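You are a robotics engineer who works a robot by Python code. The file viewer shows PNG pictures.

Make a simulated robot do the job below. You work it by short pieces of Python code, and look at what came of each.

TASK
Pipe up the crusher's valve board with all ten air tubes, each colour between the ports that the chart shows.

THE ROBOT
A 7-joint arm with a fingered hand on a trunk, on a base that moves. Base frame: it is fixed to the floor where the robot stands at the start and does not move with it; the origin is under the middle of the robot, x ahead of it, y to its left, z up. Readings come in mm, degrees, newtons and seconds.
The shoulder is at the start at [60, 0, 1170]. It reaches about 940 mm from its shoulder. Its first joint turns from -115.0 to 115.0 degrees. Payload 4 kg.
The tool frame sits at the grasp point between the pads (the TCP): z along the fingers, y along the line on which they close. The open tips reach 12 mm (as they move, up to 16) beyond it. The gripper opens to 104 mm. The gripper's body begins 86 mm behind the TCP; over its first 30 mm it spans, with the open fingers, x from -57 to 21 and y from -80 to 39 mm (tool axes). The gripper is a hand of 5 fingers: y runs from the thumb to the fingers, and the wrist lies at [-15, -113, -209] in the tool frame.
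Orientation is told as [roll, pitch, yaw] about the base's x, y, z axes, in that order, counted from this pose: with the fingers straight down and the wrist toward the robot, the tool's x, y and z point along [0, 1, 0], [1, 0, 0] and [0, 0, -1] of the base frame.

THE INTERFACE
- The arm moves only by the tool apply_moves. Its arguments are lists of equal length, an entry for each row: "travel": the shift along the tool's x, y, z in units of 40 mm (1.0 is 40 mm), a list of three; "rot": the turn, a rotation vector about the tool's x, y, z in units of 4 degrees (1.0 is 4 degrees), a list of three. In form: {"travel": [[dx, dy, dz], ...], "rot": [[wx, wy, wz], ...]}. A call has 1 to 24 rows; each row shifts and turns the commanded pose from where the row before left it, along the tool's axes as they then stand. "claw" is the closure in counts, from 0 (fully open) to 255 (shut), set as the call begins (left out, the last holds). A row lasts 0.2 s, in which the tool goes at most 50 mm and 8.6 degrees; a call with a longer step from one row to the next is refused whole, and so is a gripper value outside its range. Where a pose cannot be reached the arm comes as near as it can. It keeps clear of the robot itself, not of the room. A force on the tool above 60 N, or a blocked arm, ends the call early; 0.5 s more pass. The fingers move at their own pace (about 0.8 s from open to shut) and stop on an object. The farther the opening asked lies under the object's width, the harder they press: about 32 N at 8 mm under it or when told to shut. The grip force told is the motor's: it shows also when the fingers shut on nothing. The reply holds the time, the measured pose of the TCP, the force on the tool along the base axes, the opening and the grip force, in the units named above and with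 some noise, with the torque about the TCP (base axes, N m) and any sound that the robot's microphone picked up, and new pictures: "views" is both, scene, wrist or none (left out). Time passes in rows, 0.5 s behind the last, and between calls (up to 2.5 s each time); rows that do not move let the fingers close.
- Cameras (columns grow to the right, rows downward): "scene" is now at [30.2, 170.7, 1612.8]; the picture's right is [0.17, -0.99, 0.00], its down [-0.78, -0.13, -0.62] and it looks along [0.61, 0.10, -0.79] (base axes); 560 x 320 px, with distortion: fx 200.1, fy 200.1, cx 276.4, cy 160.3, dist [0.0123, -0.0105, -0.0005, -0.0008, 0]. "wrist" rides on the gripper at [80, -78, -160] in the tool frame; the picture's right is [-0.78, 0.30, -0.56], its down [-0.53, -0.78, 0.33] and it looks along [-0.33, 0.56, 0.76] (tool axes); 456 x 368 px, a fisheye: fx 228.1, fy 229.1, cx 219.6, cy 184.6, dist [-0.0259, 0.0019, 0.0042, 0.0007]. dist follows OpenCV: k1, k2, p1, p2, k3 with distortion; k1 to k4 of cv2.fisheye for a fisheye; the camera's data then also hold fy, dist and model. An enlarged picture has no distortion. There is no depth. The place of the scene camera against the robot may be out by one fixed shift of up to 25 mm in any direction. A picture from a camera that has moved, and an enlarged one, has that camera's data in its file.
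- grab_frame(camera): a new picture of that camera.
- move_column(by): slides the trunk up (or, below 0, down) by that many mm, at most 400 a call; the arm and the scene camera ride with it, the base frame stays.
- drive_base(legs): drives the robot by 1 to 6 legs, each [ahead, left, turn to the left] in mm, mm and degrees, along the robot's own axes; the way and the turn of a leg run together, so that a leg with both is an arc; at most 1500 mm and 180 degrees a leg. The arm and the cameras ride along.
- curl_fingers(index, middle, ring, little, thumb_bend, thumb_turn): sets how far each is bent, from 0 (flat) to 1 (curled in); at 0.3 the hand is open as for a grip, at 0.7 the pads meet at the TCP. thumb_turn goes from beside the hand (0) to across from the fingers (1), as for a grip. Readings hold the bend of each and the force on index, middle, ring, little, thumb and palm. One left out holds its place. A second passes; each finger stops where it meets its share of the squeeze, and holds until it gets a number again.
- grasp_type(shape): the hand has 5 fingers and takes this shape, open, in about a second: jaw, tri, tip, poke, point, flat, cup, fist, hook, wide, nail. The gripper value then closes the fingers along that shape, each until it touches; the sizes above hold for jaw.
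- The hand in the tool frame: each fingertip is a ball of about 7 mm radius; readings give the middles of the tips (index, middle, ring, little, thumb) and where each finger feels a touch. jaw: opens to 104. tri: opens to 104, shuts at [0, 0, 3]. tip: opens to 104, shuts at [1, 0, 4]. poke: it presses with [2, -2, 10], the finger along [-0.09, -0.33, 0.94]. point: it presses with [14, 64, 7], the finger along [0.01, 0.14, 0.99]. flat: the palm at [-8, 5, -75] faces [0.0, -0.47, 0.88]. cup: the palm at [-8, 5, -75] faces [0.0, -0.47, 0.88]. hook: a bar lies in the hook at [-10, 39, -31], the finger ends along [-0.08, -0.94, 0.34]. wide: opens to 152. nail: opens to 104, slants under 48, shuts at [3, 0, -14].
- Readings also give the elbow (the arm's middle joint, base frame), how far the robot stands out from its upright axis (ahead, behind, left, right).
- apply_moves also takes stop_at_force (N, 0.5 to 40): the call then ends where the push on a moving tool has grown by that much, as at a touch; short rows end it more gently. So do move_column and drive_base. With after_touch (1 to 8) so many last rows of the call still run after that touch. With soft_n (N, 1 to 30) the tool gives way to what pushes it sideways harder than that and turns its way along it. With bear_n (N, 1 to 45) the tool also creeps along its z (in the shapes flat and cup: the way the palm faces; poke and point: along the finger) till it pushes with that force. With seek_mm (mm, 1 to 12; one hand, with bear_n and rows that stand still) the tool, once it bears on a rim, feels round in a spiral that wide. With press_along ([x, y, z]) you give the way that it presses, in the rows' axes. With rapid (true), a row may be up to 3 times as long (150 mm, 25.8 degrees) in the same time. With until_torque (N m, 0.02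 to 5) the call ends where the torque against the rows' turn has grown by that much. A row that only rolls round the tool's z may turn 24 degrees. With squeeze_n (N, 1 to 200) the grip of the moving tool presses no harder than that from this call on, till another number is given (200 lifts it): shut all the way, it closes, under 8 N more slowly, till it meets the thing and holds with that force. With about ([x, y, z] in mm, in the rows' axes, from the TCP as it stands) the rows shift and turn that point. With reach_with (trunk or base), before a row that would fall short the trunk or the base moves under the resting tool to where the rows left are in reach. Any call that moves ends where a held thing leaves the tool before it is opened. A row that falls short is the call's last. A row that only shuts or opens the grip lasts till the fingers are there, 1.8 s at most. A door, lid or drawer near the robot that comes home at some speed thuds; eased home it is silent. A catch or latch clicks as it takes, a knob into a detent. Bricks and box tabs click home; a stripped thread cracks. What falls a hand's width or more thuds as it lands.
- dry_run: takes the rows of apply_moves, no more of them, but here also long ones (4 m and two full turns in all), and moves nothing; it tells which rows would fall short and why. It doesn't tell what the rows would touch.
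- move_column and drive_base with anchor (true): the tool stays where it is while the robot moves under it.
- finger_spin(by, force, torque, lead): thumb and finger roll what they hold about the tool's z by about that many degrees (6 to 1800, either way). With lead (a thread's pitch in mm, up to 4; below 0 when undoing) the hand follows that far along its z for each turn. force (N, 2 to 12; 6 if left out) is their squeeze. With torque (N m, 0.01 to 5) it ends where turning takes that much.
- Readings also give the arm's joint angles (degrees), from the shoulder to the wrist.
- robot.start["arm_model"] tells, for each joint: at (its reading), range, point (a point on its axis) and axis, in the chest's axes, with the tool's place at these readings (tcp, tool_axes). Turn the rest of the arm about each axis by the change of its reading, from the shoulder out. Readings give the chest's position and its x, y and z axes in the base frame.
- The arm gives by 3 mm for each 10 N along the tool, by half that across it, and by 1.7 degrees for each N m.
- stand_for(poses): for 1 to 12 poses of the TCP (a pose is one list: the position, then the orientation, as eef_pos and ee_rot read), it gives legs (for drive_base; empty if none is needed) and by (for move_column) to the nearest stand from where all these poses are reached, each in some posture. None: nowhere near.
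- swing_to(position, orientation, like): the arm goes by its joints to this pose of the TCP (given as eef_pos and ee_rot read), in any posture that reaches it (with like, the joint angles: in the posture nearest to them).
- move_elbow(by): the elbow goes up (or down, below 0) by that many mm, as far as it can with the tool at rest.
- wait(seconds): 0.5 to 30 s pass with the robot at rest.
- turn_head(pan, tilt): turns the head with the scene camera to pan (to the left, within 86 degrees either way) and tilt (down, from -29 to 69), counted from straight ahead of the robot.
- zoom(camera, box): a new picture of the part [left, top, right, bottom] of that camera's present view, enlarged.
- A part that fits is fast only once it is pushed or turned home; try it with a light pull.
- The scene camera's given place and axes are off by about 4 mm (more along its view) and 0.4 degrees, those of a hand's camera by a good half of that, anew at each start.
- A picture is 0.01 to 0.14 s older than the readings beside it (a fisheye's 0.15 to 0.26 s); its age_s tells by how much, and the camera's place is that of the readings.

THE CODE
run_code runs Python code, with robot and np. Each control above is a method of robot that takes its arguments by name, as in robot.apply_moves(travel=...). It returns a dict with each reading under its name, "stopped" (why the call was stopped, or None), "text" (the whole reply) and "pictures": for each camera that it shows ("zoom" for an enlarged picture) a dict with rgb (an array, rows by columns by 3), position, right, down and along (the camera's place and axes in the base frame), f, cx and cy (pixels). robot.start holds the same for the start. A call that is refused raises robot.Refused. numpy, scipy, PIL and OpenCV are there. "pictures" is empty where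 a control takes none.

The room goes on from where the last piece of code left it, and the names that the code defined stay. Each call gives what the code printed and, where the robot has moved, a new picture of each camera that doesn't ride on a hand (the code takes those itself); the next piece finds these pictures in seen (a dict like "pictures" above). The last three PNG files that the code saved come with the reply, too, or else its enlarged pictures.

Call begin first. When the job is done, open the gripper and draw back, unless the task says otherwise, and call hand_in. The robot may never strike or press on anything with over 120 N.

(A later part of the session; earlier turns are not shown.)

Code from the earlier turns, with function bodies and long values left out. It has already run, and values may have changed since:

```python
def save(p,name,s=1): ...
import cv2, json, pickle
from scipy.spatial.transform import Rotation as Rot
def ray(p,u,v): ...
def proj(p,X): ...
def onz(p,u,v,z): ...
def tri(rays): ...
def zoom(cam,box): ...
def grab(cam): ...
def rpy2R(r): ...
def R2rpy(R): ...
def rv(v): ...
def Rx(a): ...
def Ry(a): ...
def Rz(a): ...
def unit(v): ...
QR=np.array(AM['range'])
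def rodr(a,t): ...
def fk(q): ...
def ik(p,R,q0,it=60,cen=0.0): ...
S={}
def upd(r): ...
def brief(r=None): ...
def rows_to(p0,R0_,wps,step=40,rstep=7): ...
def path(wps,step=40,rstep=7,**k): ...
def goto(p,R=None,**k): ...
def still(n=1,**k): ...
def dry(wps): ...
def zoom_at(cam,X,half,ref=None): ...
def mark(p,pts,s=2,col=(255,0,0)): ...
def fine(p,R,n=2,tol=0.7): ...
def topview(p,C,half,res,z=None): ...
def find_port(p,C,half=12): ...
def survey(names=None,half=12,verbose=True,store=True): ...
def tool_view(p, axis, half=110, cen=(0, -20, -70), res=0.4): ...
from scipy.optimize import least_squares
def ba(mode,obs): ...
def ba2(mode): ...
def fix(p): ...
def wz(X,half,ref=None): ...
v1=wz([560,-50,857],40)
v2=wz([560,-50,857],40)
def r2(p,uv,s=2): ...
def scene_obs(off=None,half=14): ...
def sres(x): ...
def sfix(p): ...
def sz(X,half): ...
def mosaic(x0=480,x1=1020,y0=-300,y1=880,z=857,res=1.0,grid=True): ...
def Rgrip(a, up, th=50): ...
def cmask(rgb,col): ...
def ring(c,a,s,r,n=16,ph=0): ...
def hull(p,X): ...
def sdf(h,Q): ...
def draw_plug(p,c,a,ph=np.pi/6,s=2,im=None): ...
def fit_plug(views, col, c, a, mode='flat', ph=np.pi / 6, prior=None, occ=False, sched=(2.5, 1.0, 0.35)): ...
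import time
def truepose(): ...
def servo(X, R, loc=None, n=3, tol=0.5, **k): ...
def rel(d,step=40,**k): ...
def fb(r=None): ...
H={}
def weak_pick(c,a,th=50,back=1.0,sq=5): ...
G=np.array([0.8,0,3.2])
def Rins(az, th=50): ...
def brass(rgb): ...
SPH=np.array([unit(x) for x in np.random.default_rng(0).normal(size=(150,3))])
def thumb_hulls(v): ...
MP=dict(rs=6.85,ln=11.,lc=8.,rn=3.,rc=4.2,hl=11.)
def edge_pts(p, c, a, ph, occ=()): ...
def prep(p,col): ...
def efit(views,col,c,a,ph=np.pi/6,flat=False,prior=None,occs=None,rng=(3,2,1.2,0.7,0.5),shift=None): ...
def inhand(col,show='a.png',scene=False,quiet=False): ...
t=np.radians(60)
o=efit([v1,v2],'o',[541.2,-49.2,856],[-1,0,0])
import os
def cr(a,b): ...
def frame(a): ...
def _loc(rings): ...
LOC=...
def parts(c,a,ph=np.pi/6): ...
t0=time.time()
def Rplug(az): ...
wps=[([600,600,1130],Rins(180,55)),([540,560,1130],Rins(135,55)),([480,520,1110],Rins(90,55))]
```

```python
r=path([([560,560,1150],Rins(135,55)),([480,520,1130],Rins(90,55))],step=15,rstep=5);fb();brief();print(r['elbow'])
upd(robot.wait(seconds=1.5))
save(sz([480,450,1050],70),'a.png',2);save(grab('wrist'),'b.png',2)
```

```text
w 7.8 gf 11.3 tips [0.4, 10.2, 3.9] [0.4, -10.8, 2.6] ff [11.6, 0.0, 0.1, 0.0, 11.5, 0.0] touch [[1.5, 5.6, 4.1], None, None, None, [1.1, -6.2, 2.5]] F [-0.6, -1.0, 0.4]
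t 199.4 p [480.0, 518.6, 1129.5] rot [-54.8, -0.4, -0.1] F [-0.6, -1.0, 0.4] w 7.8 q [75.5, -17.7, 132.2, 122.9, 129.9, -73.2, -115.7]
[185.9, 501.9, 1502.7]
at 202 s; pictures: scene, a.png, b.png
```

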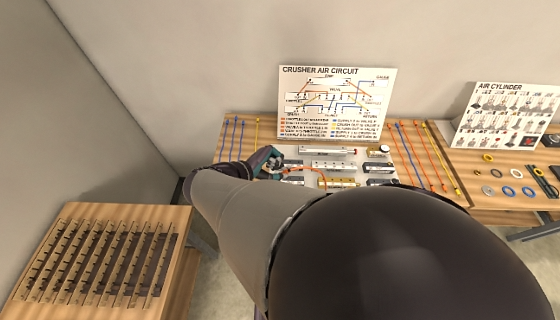

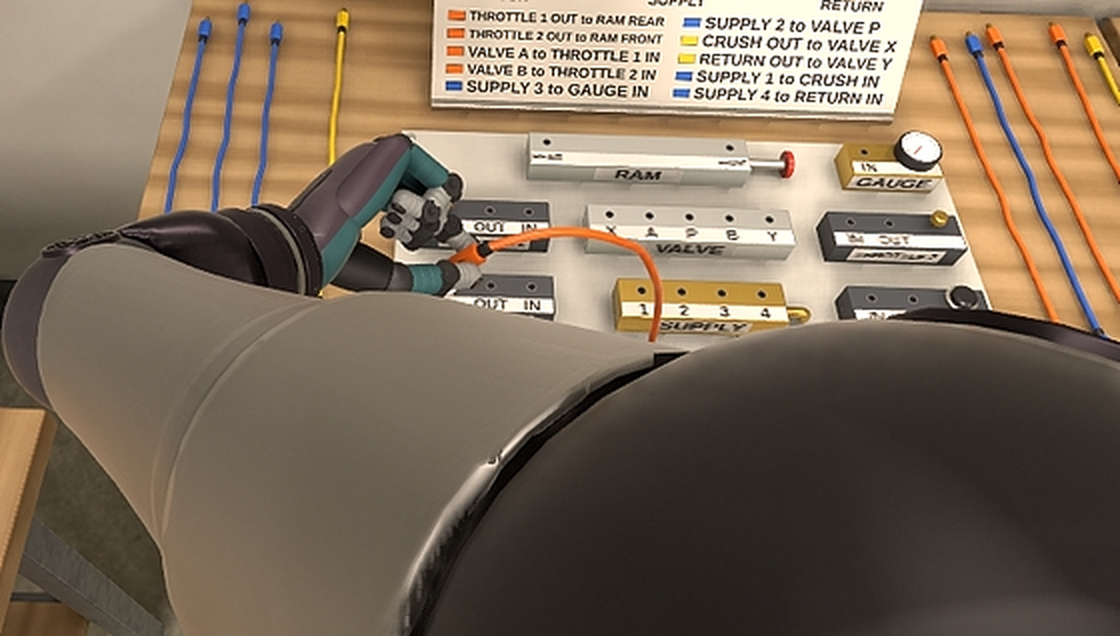

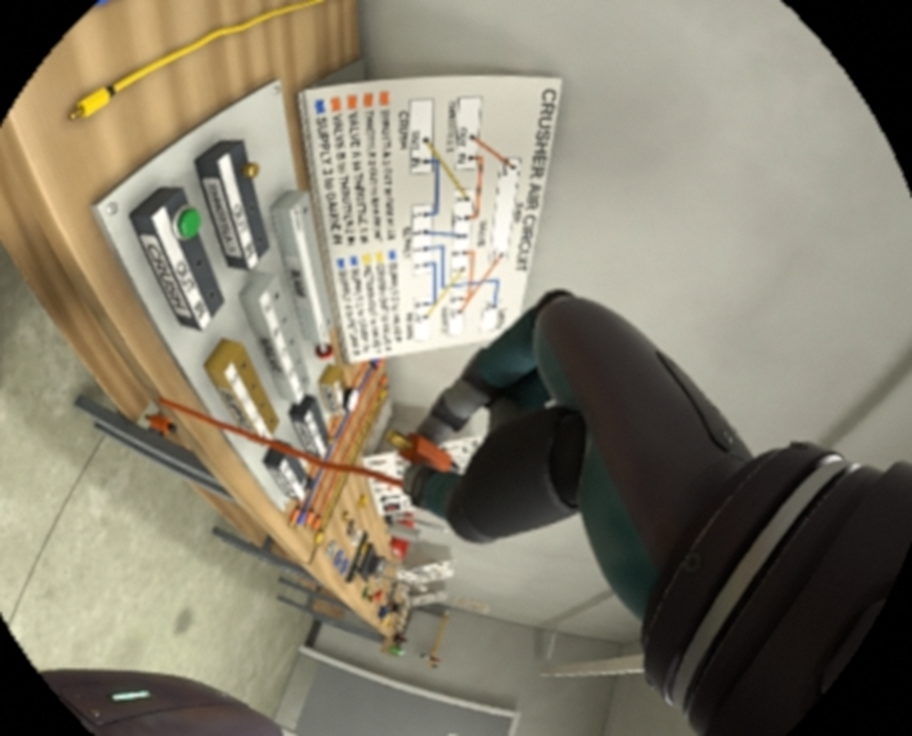

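```python
def seth(th,side=0,c=(0.6,0,3.4)):
    t=np.radians(th);s=np.radians(side);H.update(c=np.array(c,float),a=np.array([np.sin(t)*np.cos(s),np.sin(s),np.cos(t)*np.cos(s)]))
def inhand(col,show='a.png',scene=False,quiet=False,good=0.8):
    ref=fix(grab('wrist'));p,R=ref['p'],ref['R'];S['tp'],S['tR']=p,R
    ft=np.array(S['r']['fingertips']);mid=(ft[0]+ft[4])/2
    v=wz(p+R@(mid+[3,0,1]),32,ref);occ=thumb_hulls(v)
    def prior(cc,aa):
        cl=R.T@(cc-p);al=R.T@aa;q=cl+al*((mid-cl)@al)
        return np.array([(q[1]-mid[1])/0.6,(q-mid)@unit(cr(al,(0,1,0)))/2.5])
    best=efit([v],col,p+R@H['c'],R@H['a'],H['ph'],prior=prior,occs=[occ])
    if best[3][0]<good:
        # coarse search on the masks
        prep(v,col);st=4;V,U=np.mgrid[0:456:st,0:456:st];Q=np.stack([U.ravel(),V.ravel()],1).astype(float)
        ok=np.all([sdf(h,Q)>0 for h in occ],0);Q=Q[ok];ms=v['_m']['sleeve'][::st,::st].ravel()[ok];mn=v['_m']['nip'][::st,::st].ravel()[ok];cand=[]
        for th in range(20,131,10):
            for sd in (-16,-8,0,8,16):
                for al in (-4,0,4):
                    t=np.radians(th);s=np.radians(sd);a=np.array([np.sin(t)*np.cos(s),np.sin(s),np.cos(t)*np.cos(s)]);c=mid+al*a
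                    pt=parts(p+R@c,R@a);A=sdf(hull(v,pt['sleeve']),Q)<0;B=(sdf(hull(v,pt['nip']),Q)<0)&~A
                    cand.append(((2*ms[A]-1).sum()+2*(2*mn[B]-0.7).sum(),c,a))
        cand.sort(key=lambda x:-x[0])
        for _,c,a in cand[:2]:
            for ph in (0,0.35,0.7):
                o=efit([v],col,p+R@c,R@a,ph,prior=prior,occs=[occ])
                if o[3][0]>best[3][0]:best=o
            if best[3][0]>good:break
    c,a,ph,q_,_=best
    H.update(c=R.T@(c-p),a=R.T@a,ph=ph,v=v,q=q_[0]);al=H['a'];q=H['c']-mid
    H['th']=np.degrees(np.arctan2(al[0],al[2]));H['side']=np.degrees(np.arcsin(al[1]))
    if not quiet:print('inhand c',H['c'],'theta %.1f side %.1f'%(H['th'],H['side']),'along %.1f off %.1f'%(q@al,q@unit(np.cross(al,[0,1,0]))),'world a',a,'tip',c+22*a,'q %.2f'%q_[0])
    ims=[draw_plug(v,c,a,ph,s=1)]
    if scene:
        s_=sz(c,9);im=draw_plug(s_,c,a,ph,s=2);im=im[:,240:880];ims.append(cv2.resize(im,(456,456)))
    H['im']=np.hstack(ims)
    if show: save(H['im'],show)
    return c,a
t0=time.time();inhand('o',scene=True);print(time.time()-t0)
```

```text
inhand c [ 0.02 -0.59  3.52] theta 103.4 side -0.6 along 0.0 off -0.4 world a [-0.    0.75 -0.66] tip [ 479.46  532.3  1111.71] q 0.88
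13.830192565917969
at 208 s; pictures: a.png
```

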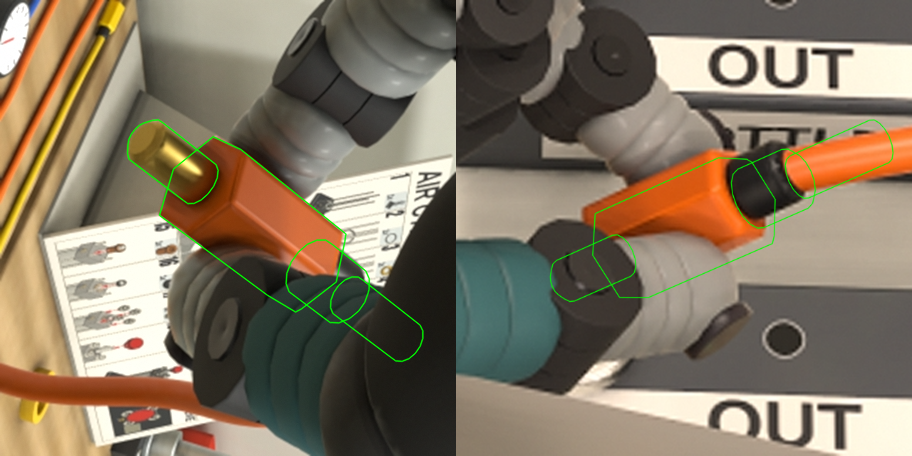

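```python
wps=[([470,530,980],Rins(90,55)),([600,500,975],Rins(95,55)),([675,410,960],Rins(95,52))]
print(dry(wps))
r=path(wps[:1],step=12,rstep=5);fb();brief()
r=path(wps[1:],step=10,rstep=5);fb();brief();print(r['elbow'])
inhand('o','c.png',scene=True)
save(sz([600,430,900],45),'a.png',2);save(grab('wrist'),'b.png',2)
```

```text
would fall short: row 1, 2, 3, 4, 5, 6, 7, 8 (row 1: joint 2, 3 at its end (1 is at the shoulder); short by 31.0 mm and 0.0 degrees; another posture of the arm reaches the last pose; with reach_with the robot looks for a place from which the rows are in reach)
fingertips at the last pose, as now bent (base frame): [[684.0, 412.0, 954.0], [669.0, 454.0, 1000.0], [666.0, 448.0, 1017.0], [666.0, 444.0, 1030.0], [662.0, 409.0, 956.0]]
  w 7.8 gf 12.1 tips [2.0, 9.2, 3.6] [-0.2, -11.7, 3.9] ff [10.5, 0.0, 0.0, 0.0, 10.6, 0.0] touch [[0.7, 5.7, 3.7], None, None, None, [0.0, -6.7, 3.7]] F [-0.3, -0.8, 0.4]
t 211.4 p [479.2, 520.8, 1113.6] rot [-54.9, -0.5, -0.1] F [-0.3, -0.8, 0.4] w 7.8 q [88.0, -17.7, 146.7, 123.4, 127.5, -74.4, -110.9]
  w 7.8 gf 11.9 tips [2.0, 9.2, 3.6] [0.4, -12.5, 3.2] ff [10.6, 0.0, 0.0, 0.0, 10.5, 0.0] touch [[2.0, 6.3, 4.3], None, None, None, [0.8, -7.7, 2.7]] F [0.8, 0.0, 0.6]
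t 214.1 p [518.2, 465.8, 1101.9] rot [-53.1, 0.0, 0.1] F [0.8, 0.0, 0.6] w 7.8 q [89.3, -16.7, 135.2, 128.7, 120.5, -62.1, -112.0]
[210.6, 501.2, 1505.0]
inhand c [ 1.67 -1.44  1.65] theta 112.4 side -0.5 along 1.1 off -1.4 world a [-0.01  0.86 -0.51] tip [ 516.06  484.08 1088.03] q 0.81
at 218 s; pictures: scene, c.png, a.png, b.png
```

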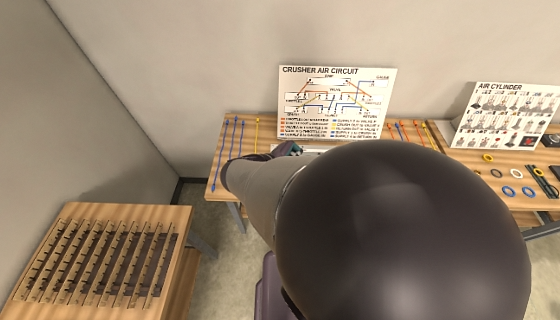

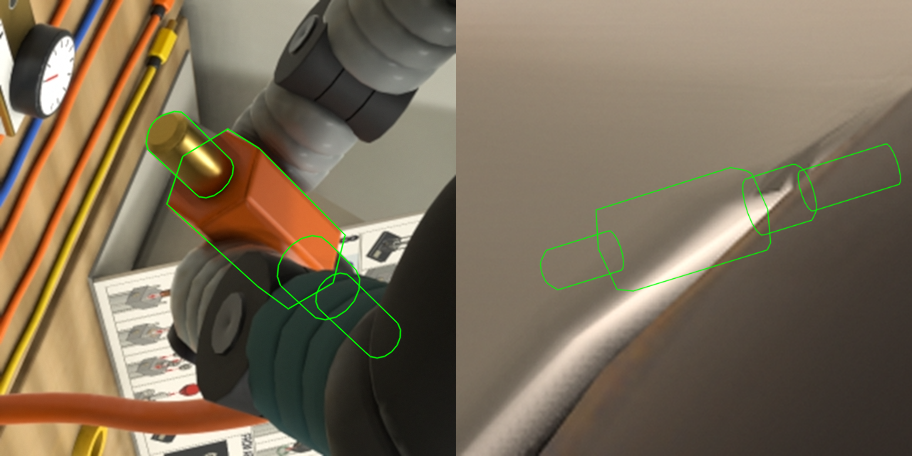

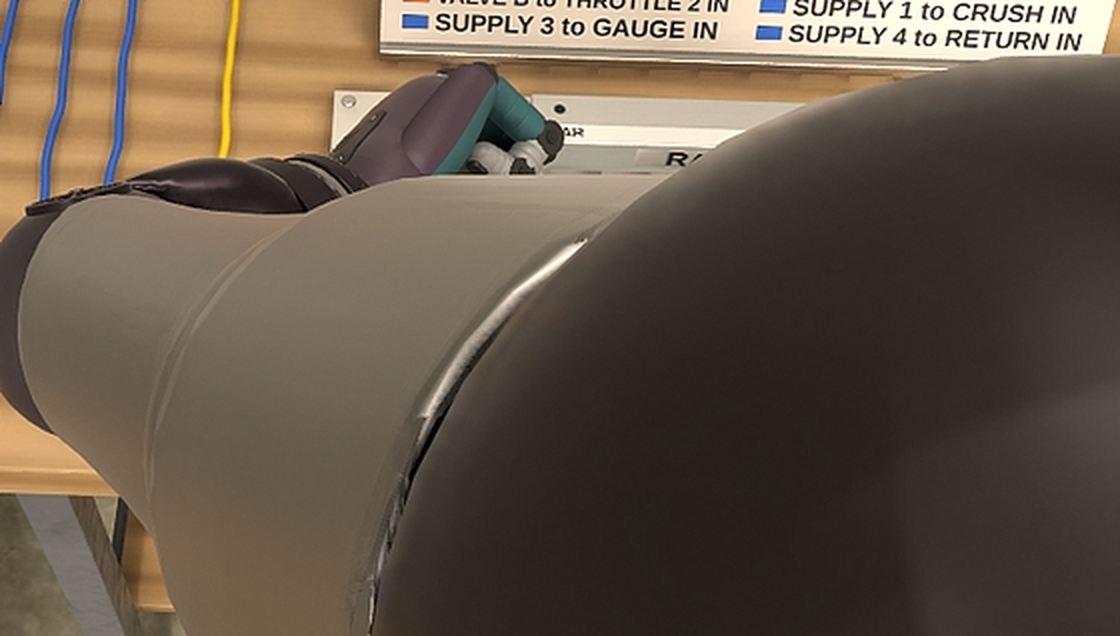

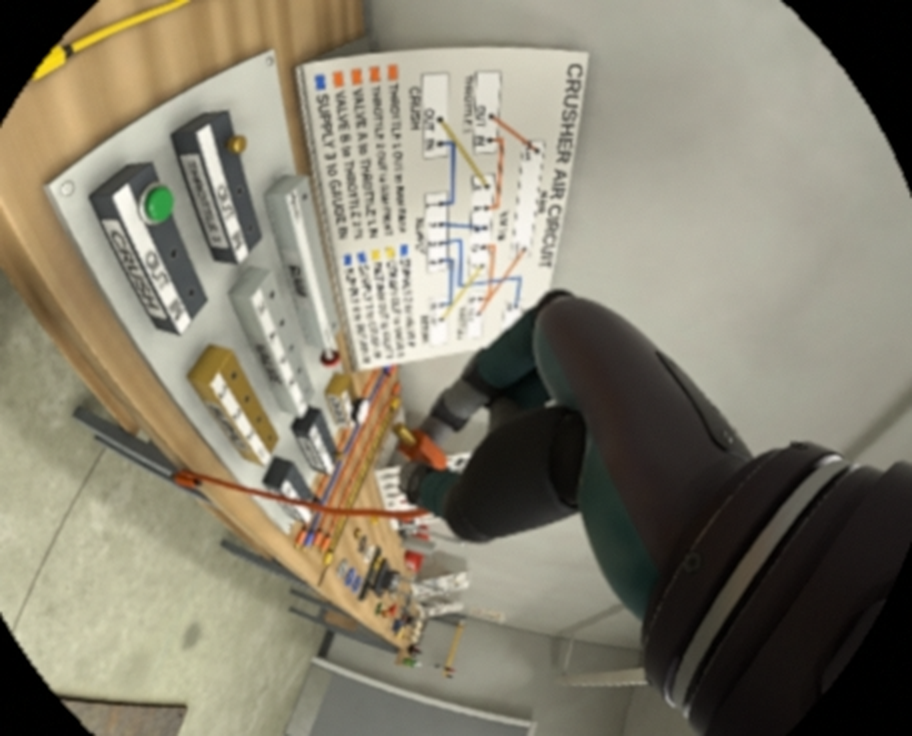

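```python
class Short(Exception): pass
def path(wps,step=40,rstep=7,check=True,**k):
    if check and (len(wps)>1 or np.linalg.norm(np.array(wps[0][0])-S['p'])>15 or (wps[0][1] is not None and Rot.from_matrix(S['R'].T@wps[0][1]).magnitude()>0.1)):
        t=dry(wps)
        if not t.startswith('every'): raise Short(t.split('\n')[0])
    tr,ro=rows_to(S['p'],S['R'],wps,step,rstep);nch=int(np.ceil(len(tr)/24));m=int(np.ceil(len(tr)/nch))
    for i in range(0,len(tr),m):
        r=upd(robot.apply_moves(travel=tr[i:i+m],rot=ro[i:i+m],**k))
        k.pop('claw',None)
        if r['stopped']:break
        if 'short' in r['text']: print('SHORT:',[l for l in r['text'].split('\n') if 'short' in l]);break
    return r
def chest():
    return np.array(S['r']['chest position']),np.array(S['r']['chest axes']).T
def postures(p,R,base=None,n=40,seed=0):
    cp,CA=chest()
    if base is not None: cp=np.array(base,float);CA=np.eye(3)
    rng=np.random.default_rng(seed);out=[]
    for i in range(n):
        q0=rng.uniform(QR[:,0]*.7,QR[:,1]*.7);q0[1]=rng.uniform(10,80);q0[3]=rng.uniform(50,130)
        q,e,er=ik(CA.T@(np.array(p)-cp),CA.T@R,q0,it=50,cen=0.25);q,e,er=ik(CA.T@(np.array(p)-cp),CA.T@R,q,it=20)
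        if e<1 and er<0.5:
            el=cp+CA@fk(q)[2][3];m=np.min(np.minimum(q-QR[:,0],QR[:,1]-q))
            if all(np.abs(q-o[0]).max()>25 for o in out): out.append((q,m,el))
    return sorted(out,key=lambda o:-o[1])
for p,R in [([470,530,980],Rins(90,55)),([760,416,910],Rins(100,55)),([480,400,820],Rins(180,45)),([677,477,910],Rins(170,50))]:
    print(p)
    for q,m,el in postures(p,R,[55,430,1170],n=14)[:4]:print('  ',np.round(q),round(m),np.round(el))
```

```text
[470, 530, 980]
   [-35.  42.  15. 118. 100. -75. -89.] 34 [ 305.  560. 1432.]
   [-59.  41. -14. 118. -69.  59.  86.] 34 [ 233.  627. 1433.]
   [-93.  60. -55. 118. -30.  35.  58.] 19 [ 100.  730. 1347.]
   [-101.   74.  -68.  118.    4.   31.   30.] 11 [  51.  758. 1269.]
[760, 416, 910]
   [-36.  70. -34.  80. -80.  25.  74.] 72 [ 382.  620. 1290.]
   [ -15.   64.   -2.   80.   77.  -45. -107.] 65 [ 418.  512. 1324.]
   [-49.  83. -59.  80. -19.  10.  34.] 63 [ 344.  690. 1211.]
   [-51.  87. -64.  80.   7.  10.  12.] 61 [ 336.  699. 1190.]
[480, 400, 820]
   [ 51.  66.  18. 124. 100.  40. 107.] 28 [ 316.  178. 1310.]
   [ 37.  64.   5. 124. -76. -53. -69.] 28 [ 365.  238. 1324.]
   [  87.   91.   49.  124.  -77.    3. -100.] 25 [ 131.   79. 1164.]
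   [ 88.  92.  50. 124.  99.  -4.  84.] 24 [ 127.   79. 1159.]
[677, 477, 910]
   [ 15.  53.  11. 108. -51. -39. -52.] 44 [ 385.  358. 1381.]
   [-11.  54. -20. 108. -49. -55. -34.] 44 [ 394.  483. 1374.]
   [  61.  104.   80.  108. -131.   29.  -34.] 33 [ 278.  130. 1085.]
   [ 30.  58.  30. 108. 132.  28. 112.] 32 [ 370.  278. 1357.]
at 218 s; pictures: none, as the robot has not moved
```

```python
r=upd(robot.drive_base(legs=[[-95,30,0]]));brief();fb()
def swing(p,R,like=None):
    k={} if like is None else dict(like=[float(x) for x in like])
    return upd(robot.swing_to(position=[float(x) for x in p],orientation=[float(x) for x in R2rpy(R)],**k))
cp,CA=chest();p=np.array([460,510,1110.]);R=Rins(90,55)
q,e,er=ik(CA.T@(p-cp),CA.T@R,[-55,25,0,120,105,-70,-100]);print(q,e,er)
r=swing(p,R,q);brief();fb()
save(grab('wrist'),'b.png',2)
```

```text
t 222.1 p [421.5, 498.0, 1101.8] rot [-53.1, -0.1, 0.2] F [0.7, -1.2, 0.1] w 7.8 q [89.3, -16.7, 135.1, 128.7, 120.5, -62.0, -112.1]
  w 7.8 gf 12.0 tips [1.1, 9.5, 4.0] [-0.1, -12.4, 2.7] ff [10.6, 0.0, 0.0, 0.0, 10.8, 0.0] touch [[1.2, 4.9, 4.2], None, None, None, [0.1, -6.6, 2.8]] F [0.7, -1.2, 0.1]
[ -49.26   17.22   -2.61  121.32  112.07  -71.84 -111.24] 0.00012100578016454259 5.1231935552517585e-06
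Traceback (most recent call last):
  File "code44", line 8, in <module>
    r=swing(p,R,q);brief();fb()
  File "code44", line 5, in swing
    return upd(robot.swing_to(position=[float(x) for x in p],orientation=[float(x) for x in R2rpy(R)],**k))
               ~~~~~~~~~~~~~~^^^^^^^^^^^^^^^^^^^^^^^^^^^^^^^^^^^^^^^^^^^^^^^^^^^^^^^^^^^^^^^^^^^^^^^^^^^^^
Refused: it found no way there; nothing moved
at 222 s; pictures: scene
```

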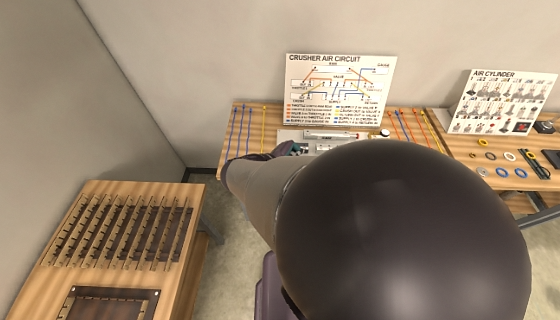

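```python
wps=[([480,480,1160],Rins(120,55)),([600,440,1170],Rins(150,55))]
print(dry(wps))
r=path(wps,step=15,rstep=5);brief();fb();print(r['elbow'])
r=upd(robot.move_elbow(by=100));brief();print(r['elbow'])
```

```text
every row is in reach
fingertips at the last pose, as now bent (base frame): [[607.0, 446.0, 1168.0], [562.0, 460.0, 1211.0], [564.0, 455.0, 1228.0], [566.0, 452.0, 1241.0], [596.0, 428.0, 1169.0]]
t 229.5 p [600.1, 438.8, 1173.0] rot [-54.9, 0.3, 59.7] F [-0.6, 0.7, 0.0] w 8.6 q [80.8, 26.9, 93.4, 126.5, 51.2, -16.0, -141.4]
  w 8.6 gf 12.1 tips [1.1, 9.5, 4.0] [0.3, -12.1, 1.9] ff [11.2, 0.0, 0.0, 0.0, 11.2, 0.0] touch [[0.9, 5.0, 3.9], None, None, None, [0.8, -7.9, 3.1]] F [-0.6, 0.7, 0.0]
[142.5, 272.8, 1482.0]
t 231.7 p [599.9, 440.0, 1172.9] rot [-54.9, 0.3, 59.7] F [1.0, -0.2, 0.6] w 7.5 q [80.3, 9.1, 84.0, 126.5, -21.9, -9.7, -57.9]
[125.0, 375.9, 1516.4]
at 232 s; pictures: scene
```

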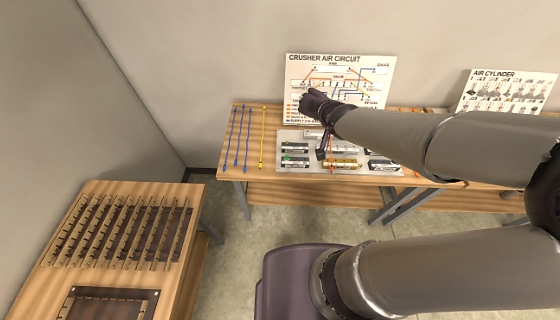

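```python
r=upd(robot.move_column(by=150,anchor=True));brief();print(r['elbow'])
r=upd(robot.move_elbow(by=100));brief();print(r['elbow'],r['chest position']);fb()
wps=[([470,530,1130],Rins(100,55)),([470,530,980],Rins(90,55)),([600,500,975],Rins(95,55)),([675,410,960],Rins(95,52))]
print(dry(wps))
```

```text
t 235.7 p [600.0, 440.9, 1171.0] rot [-55.0, 0.1, 60.2] F [0.0, -0.8, -0.1] w 7.5 q [37.0, 34.0, 39.9, 131.9, -4.9, -38.5, -89.0]
[271.1, 309.4, 1608.2]
t 237.0 p [600.4, 441.1, 1171.2] rot [-55.0, 0.1, 60.3] F [1.4, -0.1, 0.3] w 7.5 q [20.6, 28.9, 21.4, 131.9, -12.6, -40.0, -73.3]
[274.9, 369.0, 1627.5] [57.8, 429.6, 1321.4]
  w 7.5 gf 11.8 tips [0.9, 9.5, 5.2] [0.7, -11.4, 2.9] ff [10.7, 0.1, 0.0, 0.1, 10.9, 0.0] touch [[1.7, 4.5, 4.4], None, None, None, [-0.2, -7.1, 2.8]] F [1.4, -0.1, 0.3]
every row is in reach
fingertips at the last pose, as now bent (base frame): [[684.0, 407.0, 957.0], [669.0, 450.0, 1003.0], [666.0, 444.0, 1020.0], [666.0, 441.0, 1033.0], [663.0, 406.0, 959.0]]
at 237 s; pictures: scene
```

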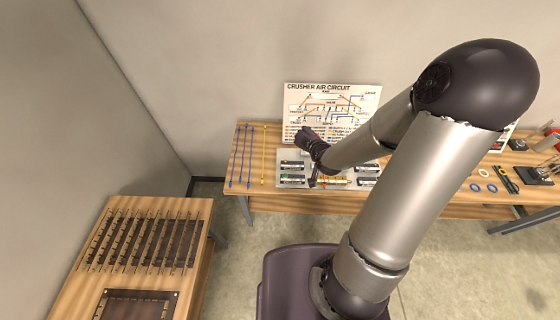

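```python
r=path([([520,500,1190],Rins(115,55)),([460,530,1180],Rins(90,55)),([460,530,980],Rins(90,55))],step=14,rstep=5);brief();fb()
save(sz([500,430,900],45),'a.png',2)
r=path([([600,480,975],Rins(95,55)),([675,410,960],Rins(95,52))],step=10,rstep=5);fb();brief();print(r['elbow'])
inhand('o','c.png',scene=True)
save(grab('wrist'),'b.png',2)
```

```text
t 243.8 p [459.2, 531.5, 981.0] rot [-54.9, -0.2, -0.4] F [0.7, -0.2, -0.3] w 6.9 q [-31.9, 68.6, 18.2, 109.0, 87.2, -79.5, -71.4]
  w 6.9 gf 11.6 tips [1.8, 8.9, 4.9] [0.7, -11.4, 2.9] ff [10.6, 0.1, 0.0, 0.1, 10.6, 0.0] touch [[1.2, 4.7, 4.1], None, None, None, [1.1, -7.6, 2.9]] F [0.7, -0.2, -0.3]
  w 6.8 gf 12.0 tips [2.4, 10.6, 3.7] [0.4, -11.7, 2.8] ff [10.8, 0.1, 0.0, 0.0, 11.1, 0.1] touch [[2.2, 6.7, 4.1], None, None, None, [0.9, -7.0, 3.8]] F [-0.7, 0.2, -1.4]
t 251.4 p [676.3, 407.9, 960.1] rot [-52.2, 0.2, 5.0] F [-0.7, 0.2, -1.4] w 6.8 q [-12.8, 71.7, 4.5, 88.8, 66.9, -54.7, -87.7]
[440.8, 500.4, 1430.6]
inhand c [ 2.21 -0.83 -1.13] theta 158.9 side -5.9 along 4.4 off -0.8 world a [-0.19  0.94  0.29] tip [670.72 431.82 965.95] q 0.49
at 254 s; pictures: scene, a.png, c.png, b.png
```

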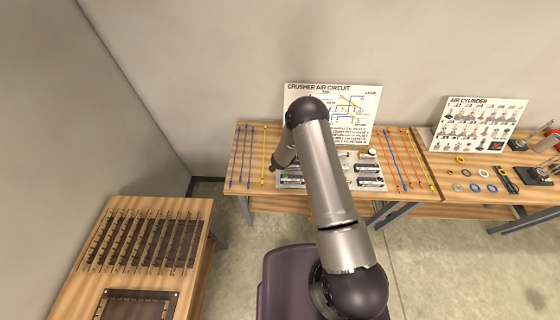

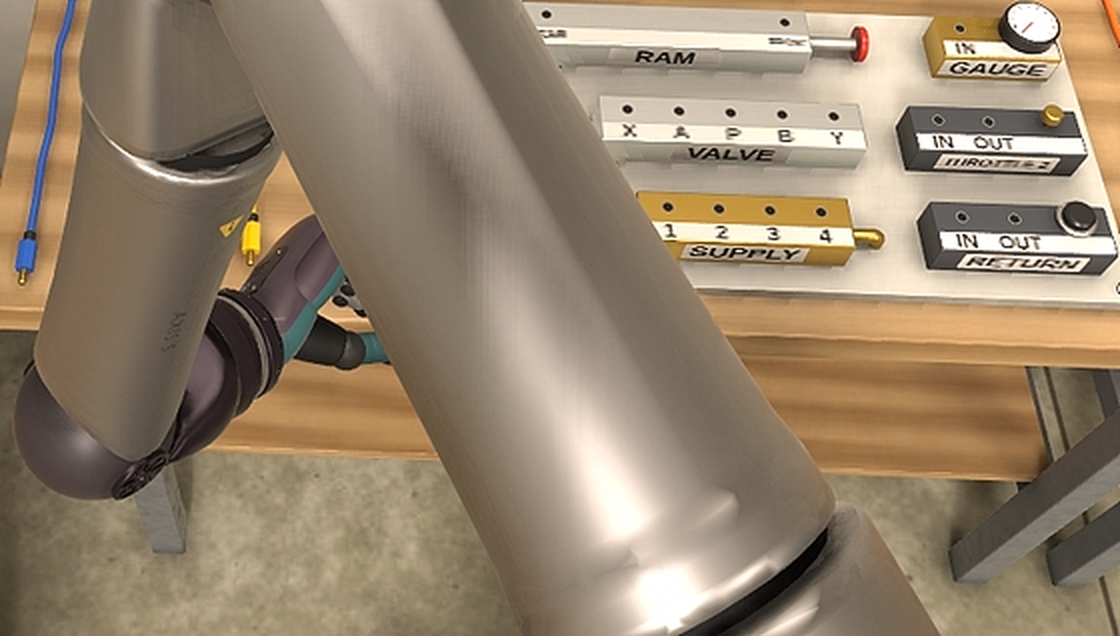

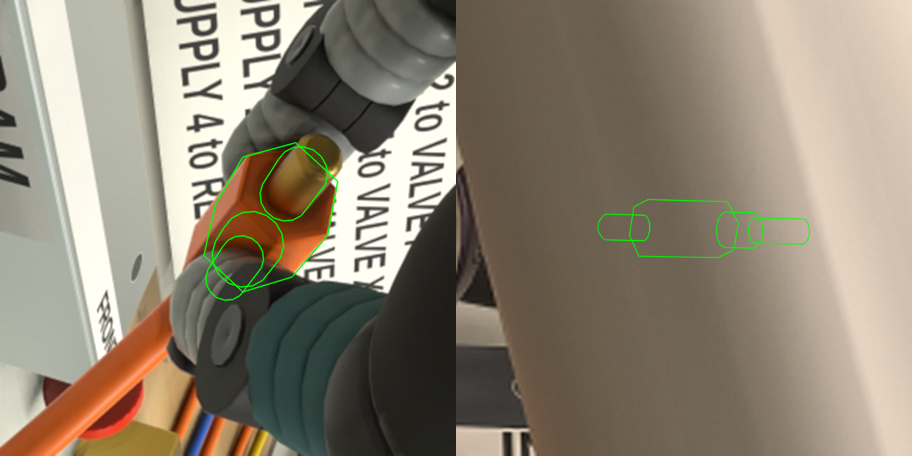

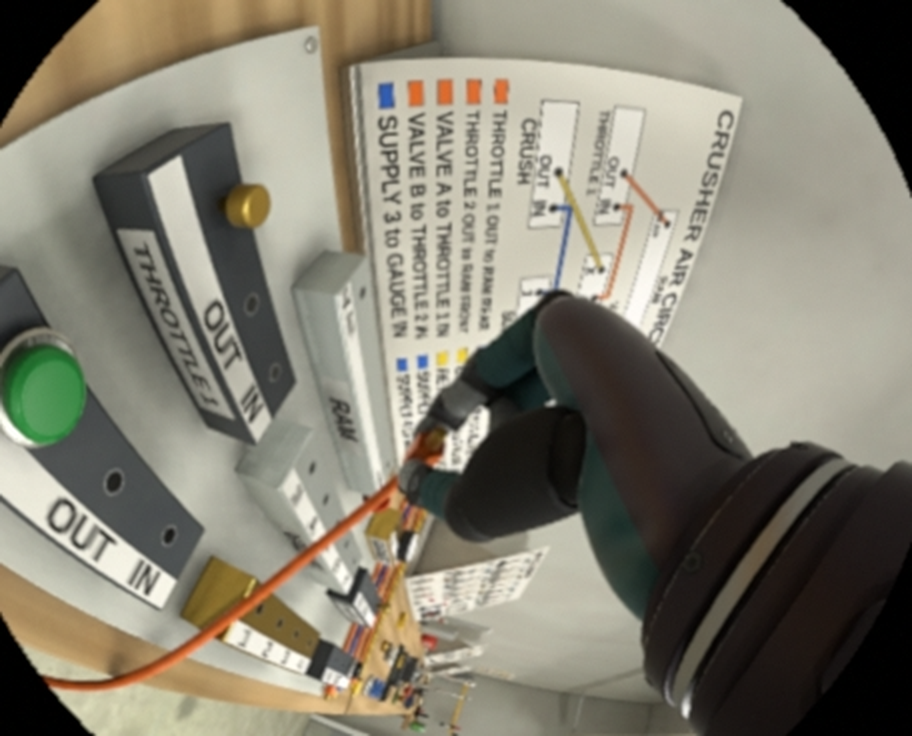

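```python
r=upd(robot.drive_base(legs=[[80,70,0]],anchor=True));brief()
r=path([([690,540,955],Rins(100,45)),([730,620,945],Rins(105,35))],step=10,rstep=5);fb();brief()
save(sz([600,480,880],40),'a.png',2);save(grab('wrist'),'b.png',2)
```

```text
t 257.2 p [675.8, 408.1, 960.6] rot [-52.1, 0.2, 5.2] F [0.3, 0.4, -0.4] w 6.4 q [-8.0, 68.0, 1.2, 106.8, 52.3, -58.2, -70.5]
  w 6.4 gf 12.0 tips [1.3, 10.3, 4.0] [-0.5, -11.9, 2.5] ff [10.8, 0.0, 0.0, 0.0, 10.9, 0.0] touch [[1.6, 4.3, 3.6], None, None, None, [0.4, -6.5, 3.8]] F [0.1, 0.0, -0.5]
t 263.1 p [728.9, 622.9, 945.3] rot [-34.9, 0.0, 15.2] F [0.1, 0.0, -0.5] w 6.4 q [-16.2, 68.4, 13.4, 92.7, 62.0, -46.9, -80.1]
at 263 s; pictures: scene, a.png, b.png
```

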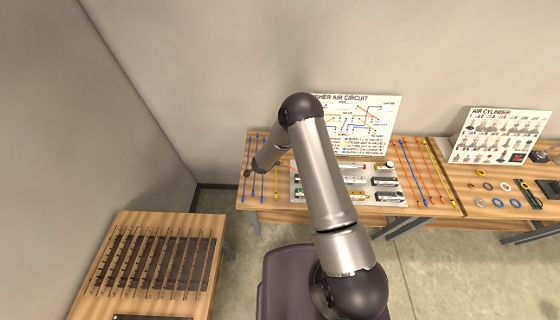

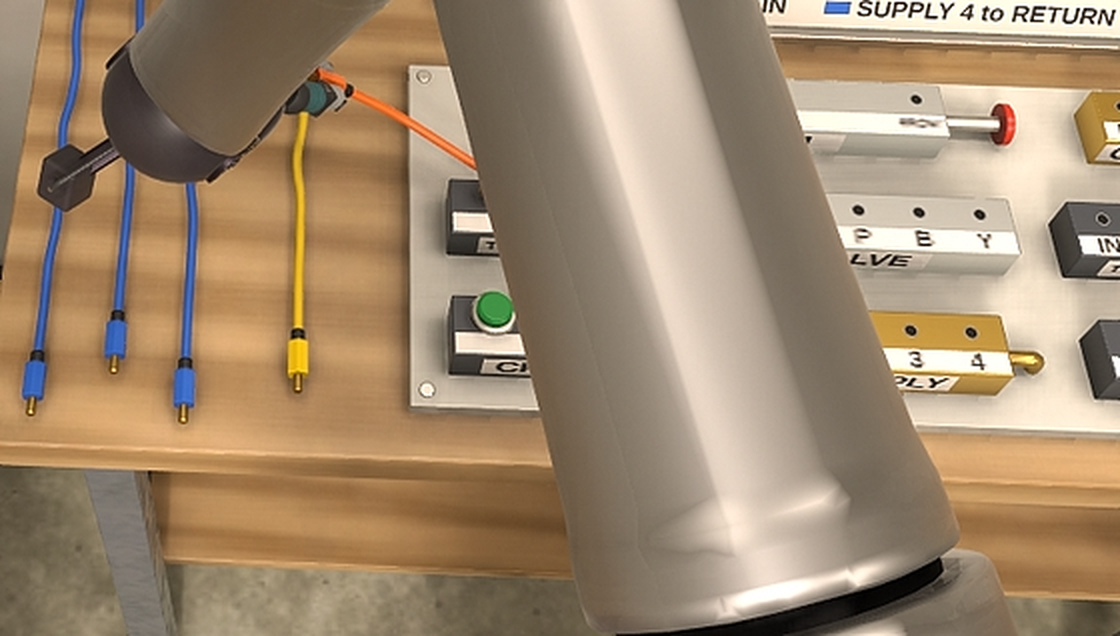

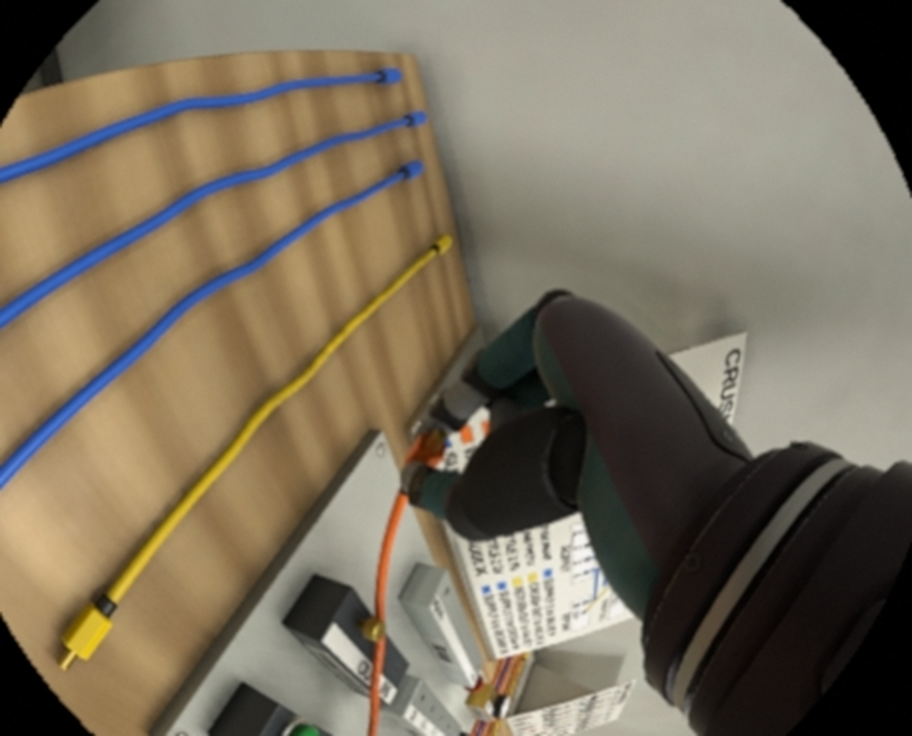

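```python
print(S['r']['elbow'])
r=upd(robot.move_elbow(by=-120));brief();print(r['elbow']);fb()
save(sz([600,480,880],40),'a.png',2)
```

```text
[507.9, 589.8, 1449.5]
t 264.7 p [731.1, 622.2, 946.3] rot [-35.0, 0.0, 15.2] F [0.5, -0.3, -0.5] w 6.4 q [12.4, 88.7, 52.8, 91.8, 39.4, -73.7, -103.8]
[536.3, 421.2, 1338.1]
  w 6.4 gf 12.2 tips [1.3, 10.3, 4.0] [-0.5, -11.9, 2.5] ff [10.9, 0.0, 0.1, 0.0, 10.6, 0.0] touch [[0.9, 5.1, 3.3], None, None, None, [-0.1, -7.0, 4.1]] F [0.5, -0.3, -0.5]
at 265 s; pictures: scene, a.png
```

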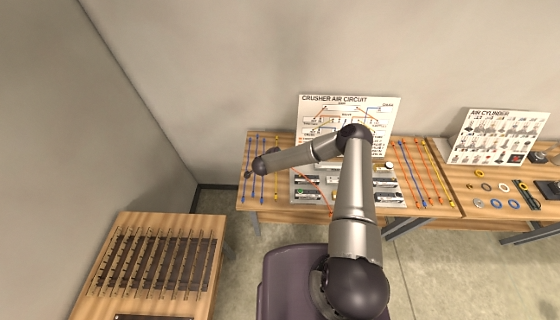

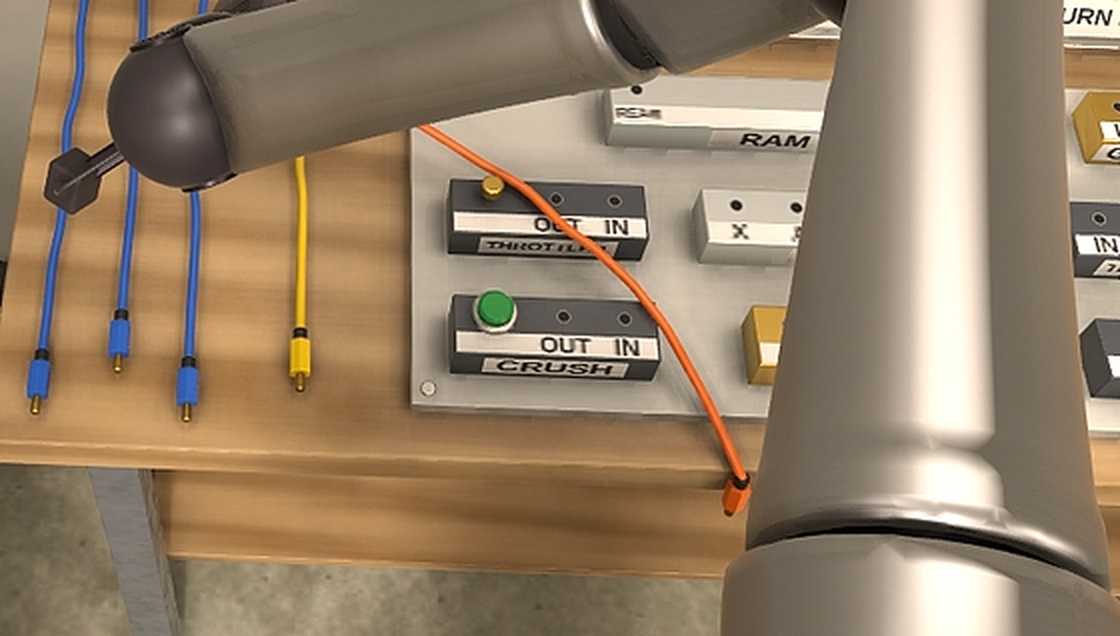

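```python
r=path([([738,610,880],Rins(105,30))],step=6,rstep=5);fb();brief()
ims=[]
for sq in (18,24,32):
    r=still(4,squeeze_n=sq);print(sq);fb()
    if r['stopped']:break
    for i in range(2): upd(robot.wait(seconds=3));fb()
    ims.append(wz(S['p']+S['R']@G,28)['rgb'])
save(np.hstack(ims),'b.png')
save(sz([600,480,880],40),'a.png',2)
```

```text
w 6.4 gf 12.0 tips [0.5, 9.0, 4.1] [-0.5, -11.9, 2.5] ff [10.7, 0.0, 0.0, 0.1, 10.9, 0.1] touch [[0.9, 4.4, 4.0], None, None, None, [0.4, -6.5, 4.1]] F [-0.6, -0.1, 0.1]
t 270.6 p [736.8, 608.5, 879.2] rot [-30.1, 0.2, 15.0] F [-0.6, -0.1, 0.1] w 6.4 q [14.7, 93.6, 50.0, 87.5, 35.2, -65.9, -100.8]
18
  w 6.0 gf 17.9 tips [0.5, 9.0, 4.1] [-0.5, -11.9, 2.5] ff [16.4, 0.0, 0.0, 0.1, 16.3, 0.0] touch [[0.3, 5.6, 4.3], None, None, None, [0.1, -7.1, 2.7]] F [0.15, -0.06, 0.19]
  w 5.9 gf 17.7 tips [0.5, 9.0, 4.1] [-0.5, -11.9, 2.5] ff [16.2, 0.0, 0.1, 0.0, 16.3, 0.0] touch [[0.7, 5.1, 4.6], None, None, None, [-0.2, -7.6, 3.0]] F [0.0, -0.05, 0.0]
  w 6.0 gf 18.0 tips [0.5, 9.0, 4.1] [0.2, -11.2, 3.4] ff [17.5, 0.1, 0.1, 0.1, 17.8, 0.1] touch [[0.5, 5.0, 4.2], None, None, None, [0.0, -7.4, 2.5]] F [-0.07, 0.03, -0.18]
24
  w 4.9 gf 23.7 tips [0.5, 9.0, 4.1] [0.2, -11.2, 3.4] ff [23.7, 0.0, 0.0, 0.0, 23.8, 0.0] touch [[1.0, 6.2, 3.8], None, None, None, [-0.2, -5.7, 2.8]] F [0.03, -0.13, 0.12]
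  w 4.9 gf 23.7 tips [0.5, 9.0, 4.1] [0.2, -11.2, 3.4] ff [23.3, 0.0, 0.0, 0.0, 23.2, 0.0] touch [[1.0, 6.3, 4.4], None, None, None, [0.1, -6.2, 2.6]] F [0.0, -0.1, -0.23]
  w 4.9 gf 23.4 tips [0.5, 9.0, 4.1] [0.2, -11.2, 3.4] ff [23.2, 0.1, 0.0, 0.0, 23.2, 0.0] touch [[1.1, 5.6, 3.9], None, None, None, [0.1, -6.2, 3.4]] F [-0.05, -0.01, -0.12]
32
  w 4.8 gf 31.9 tips [0.5, 10.4, 3.4] [0.0, -10.1, 1.7] ff [29.4, 0.1, 0.1, 0.0, 29.4, 0.1] touch [[1.3, 6.6, 4.2], None, None, None, [-0.1, -6.1, 3.3]] F [0.1, -0.12, -0.12]
  w 4.8 gf 31.8 tips [0.5, 10.4, 3.4] [0.0, -10.1, 1.7] ff [29.8, 0.0, 0.0, 0.0, 29.6, 0.1] touch [[1.2, 6.5, 3.6], None, None, None, [-0.4, -5.6, 3.1]] F [-0.13, -0.09, -0.1]
  w 4.8 gf 31.9 tips [0.5, 10.4, 3.4] [0.0, -10.1, 1.7] ff [29.7, 0.0, 0.0, 0.1, 29.6, 0.0] touch [[1.2, 6.0, 3.1], None, None, None, [0.5, -6.1, 3.4]] F [-0.16, 0.07, -0.08]
at 294 s; pictures: scene, b.png, a.png
```

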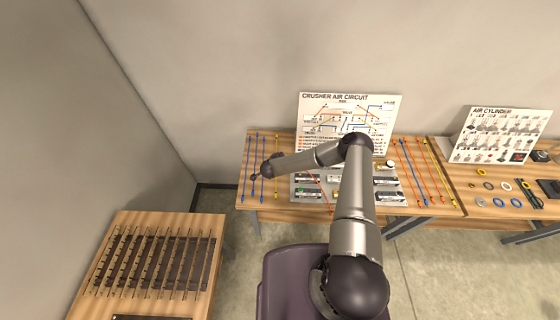

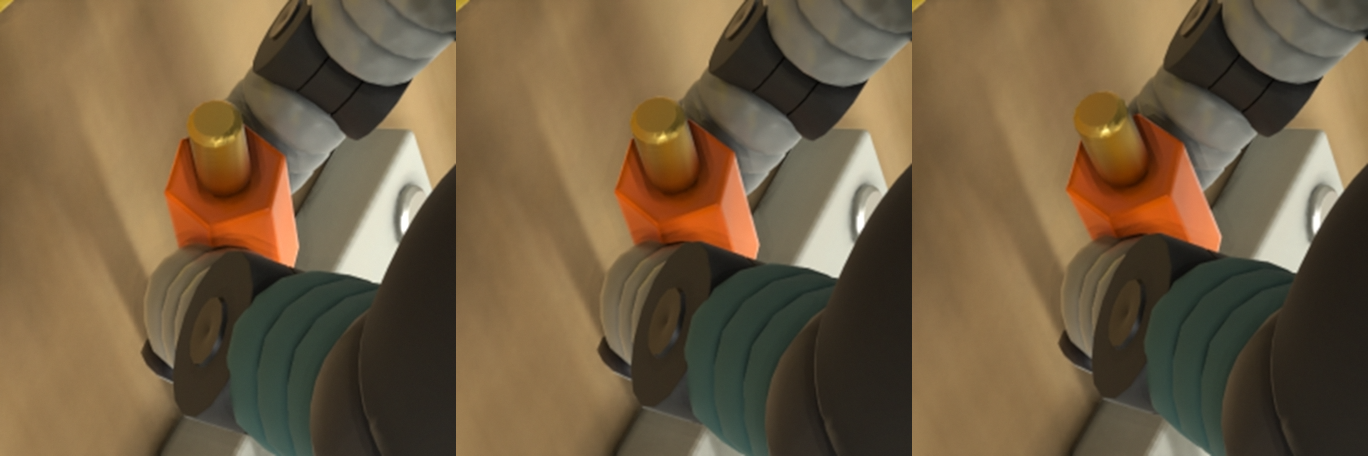

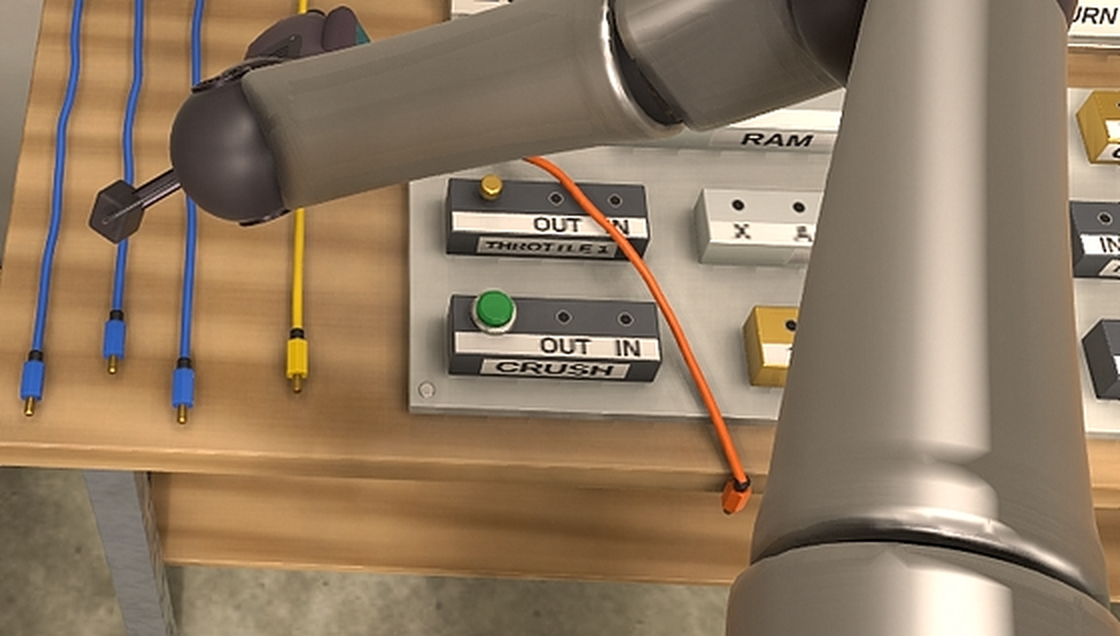

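```python
r=still(4,claw=190,squeeze_n=25);upd(robot.wait(seconds=1))
r=path([(S['p']+[-5,25,50],S['R'])],step=10)
r=path([([680,660,1000],Rins(120,20))],step=20);still(1);brief()
save(grab('wrist'),'b.png',2)
r=path([([540,480,1020],Rins(160,30)),([440,370,960],Rins(180,40))],step=30);still(1);brief();print(r['elbow'])
save(sz([620,500,880],40),'a.png',2);save(grab('wrist'),'c.png',2)
```

```text
t 301.7 p [681.3, 660.7, 999.4] rot [-20.0, -0.1, 30.1] F [-0.15, -0.05, -0.55] w 29.7 q [24.5, 78.8, 60.7, 109.5, 42.4, -58.2, -108.4]
t 306.2 p [437.2, 367.2, 961.5] rot [-40.2, -0.2, 89.5] F [0.25, -0.52, 0.08] w 29.6 q [112.0, 82.2, 43.9, 124.2, -23.1, 24.5, -164.5]
[64.0, 172.5, 1363.0]
at 306 s; pictures: scene, b.png, a.png, c.png
```

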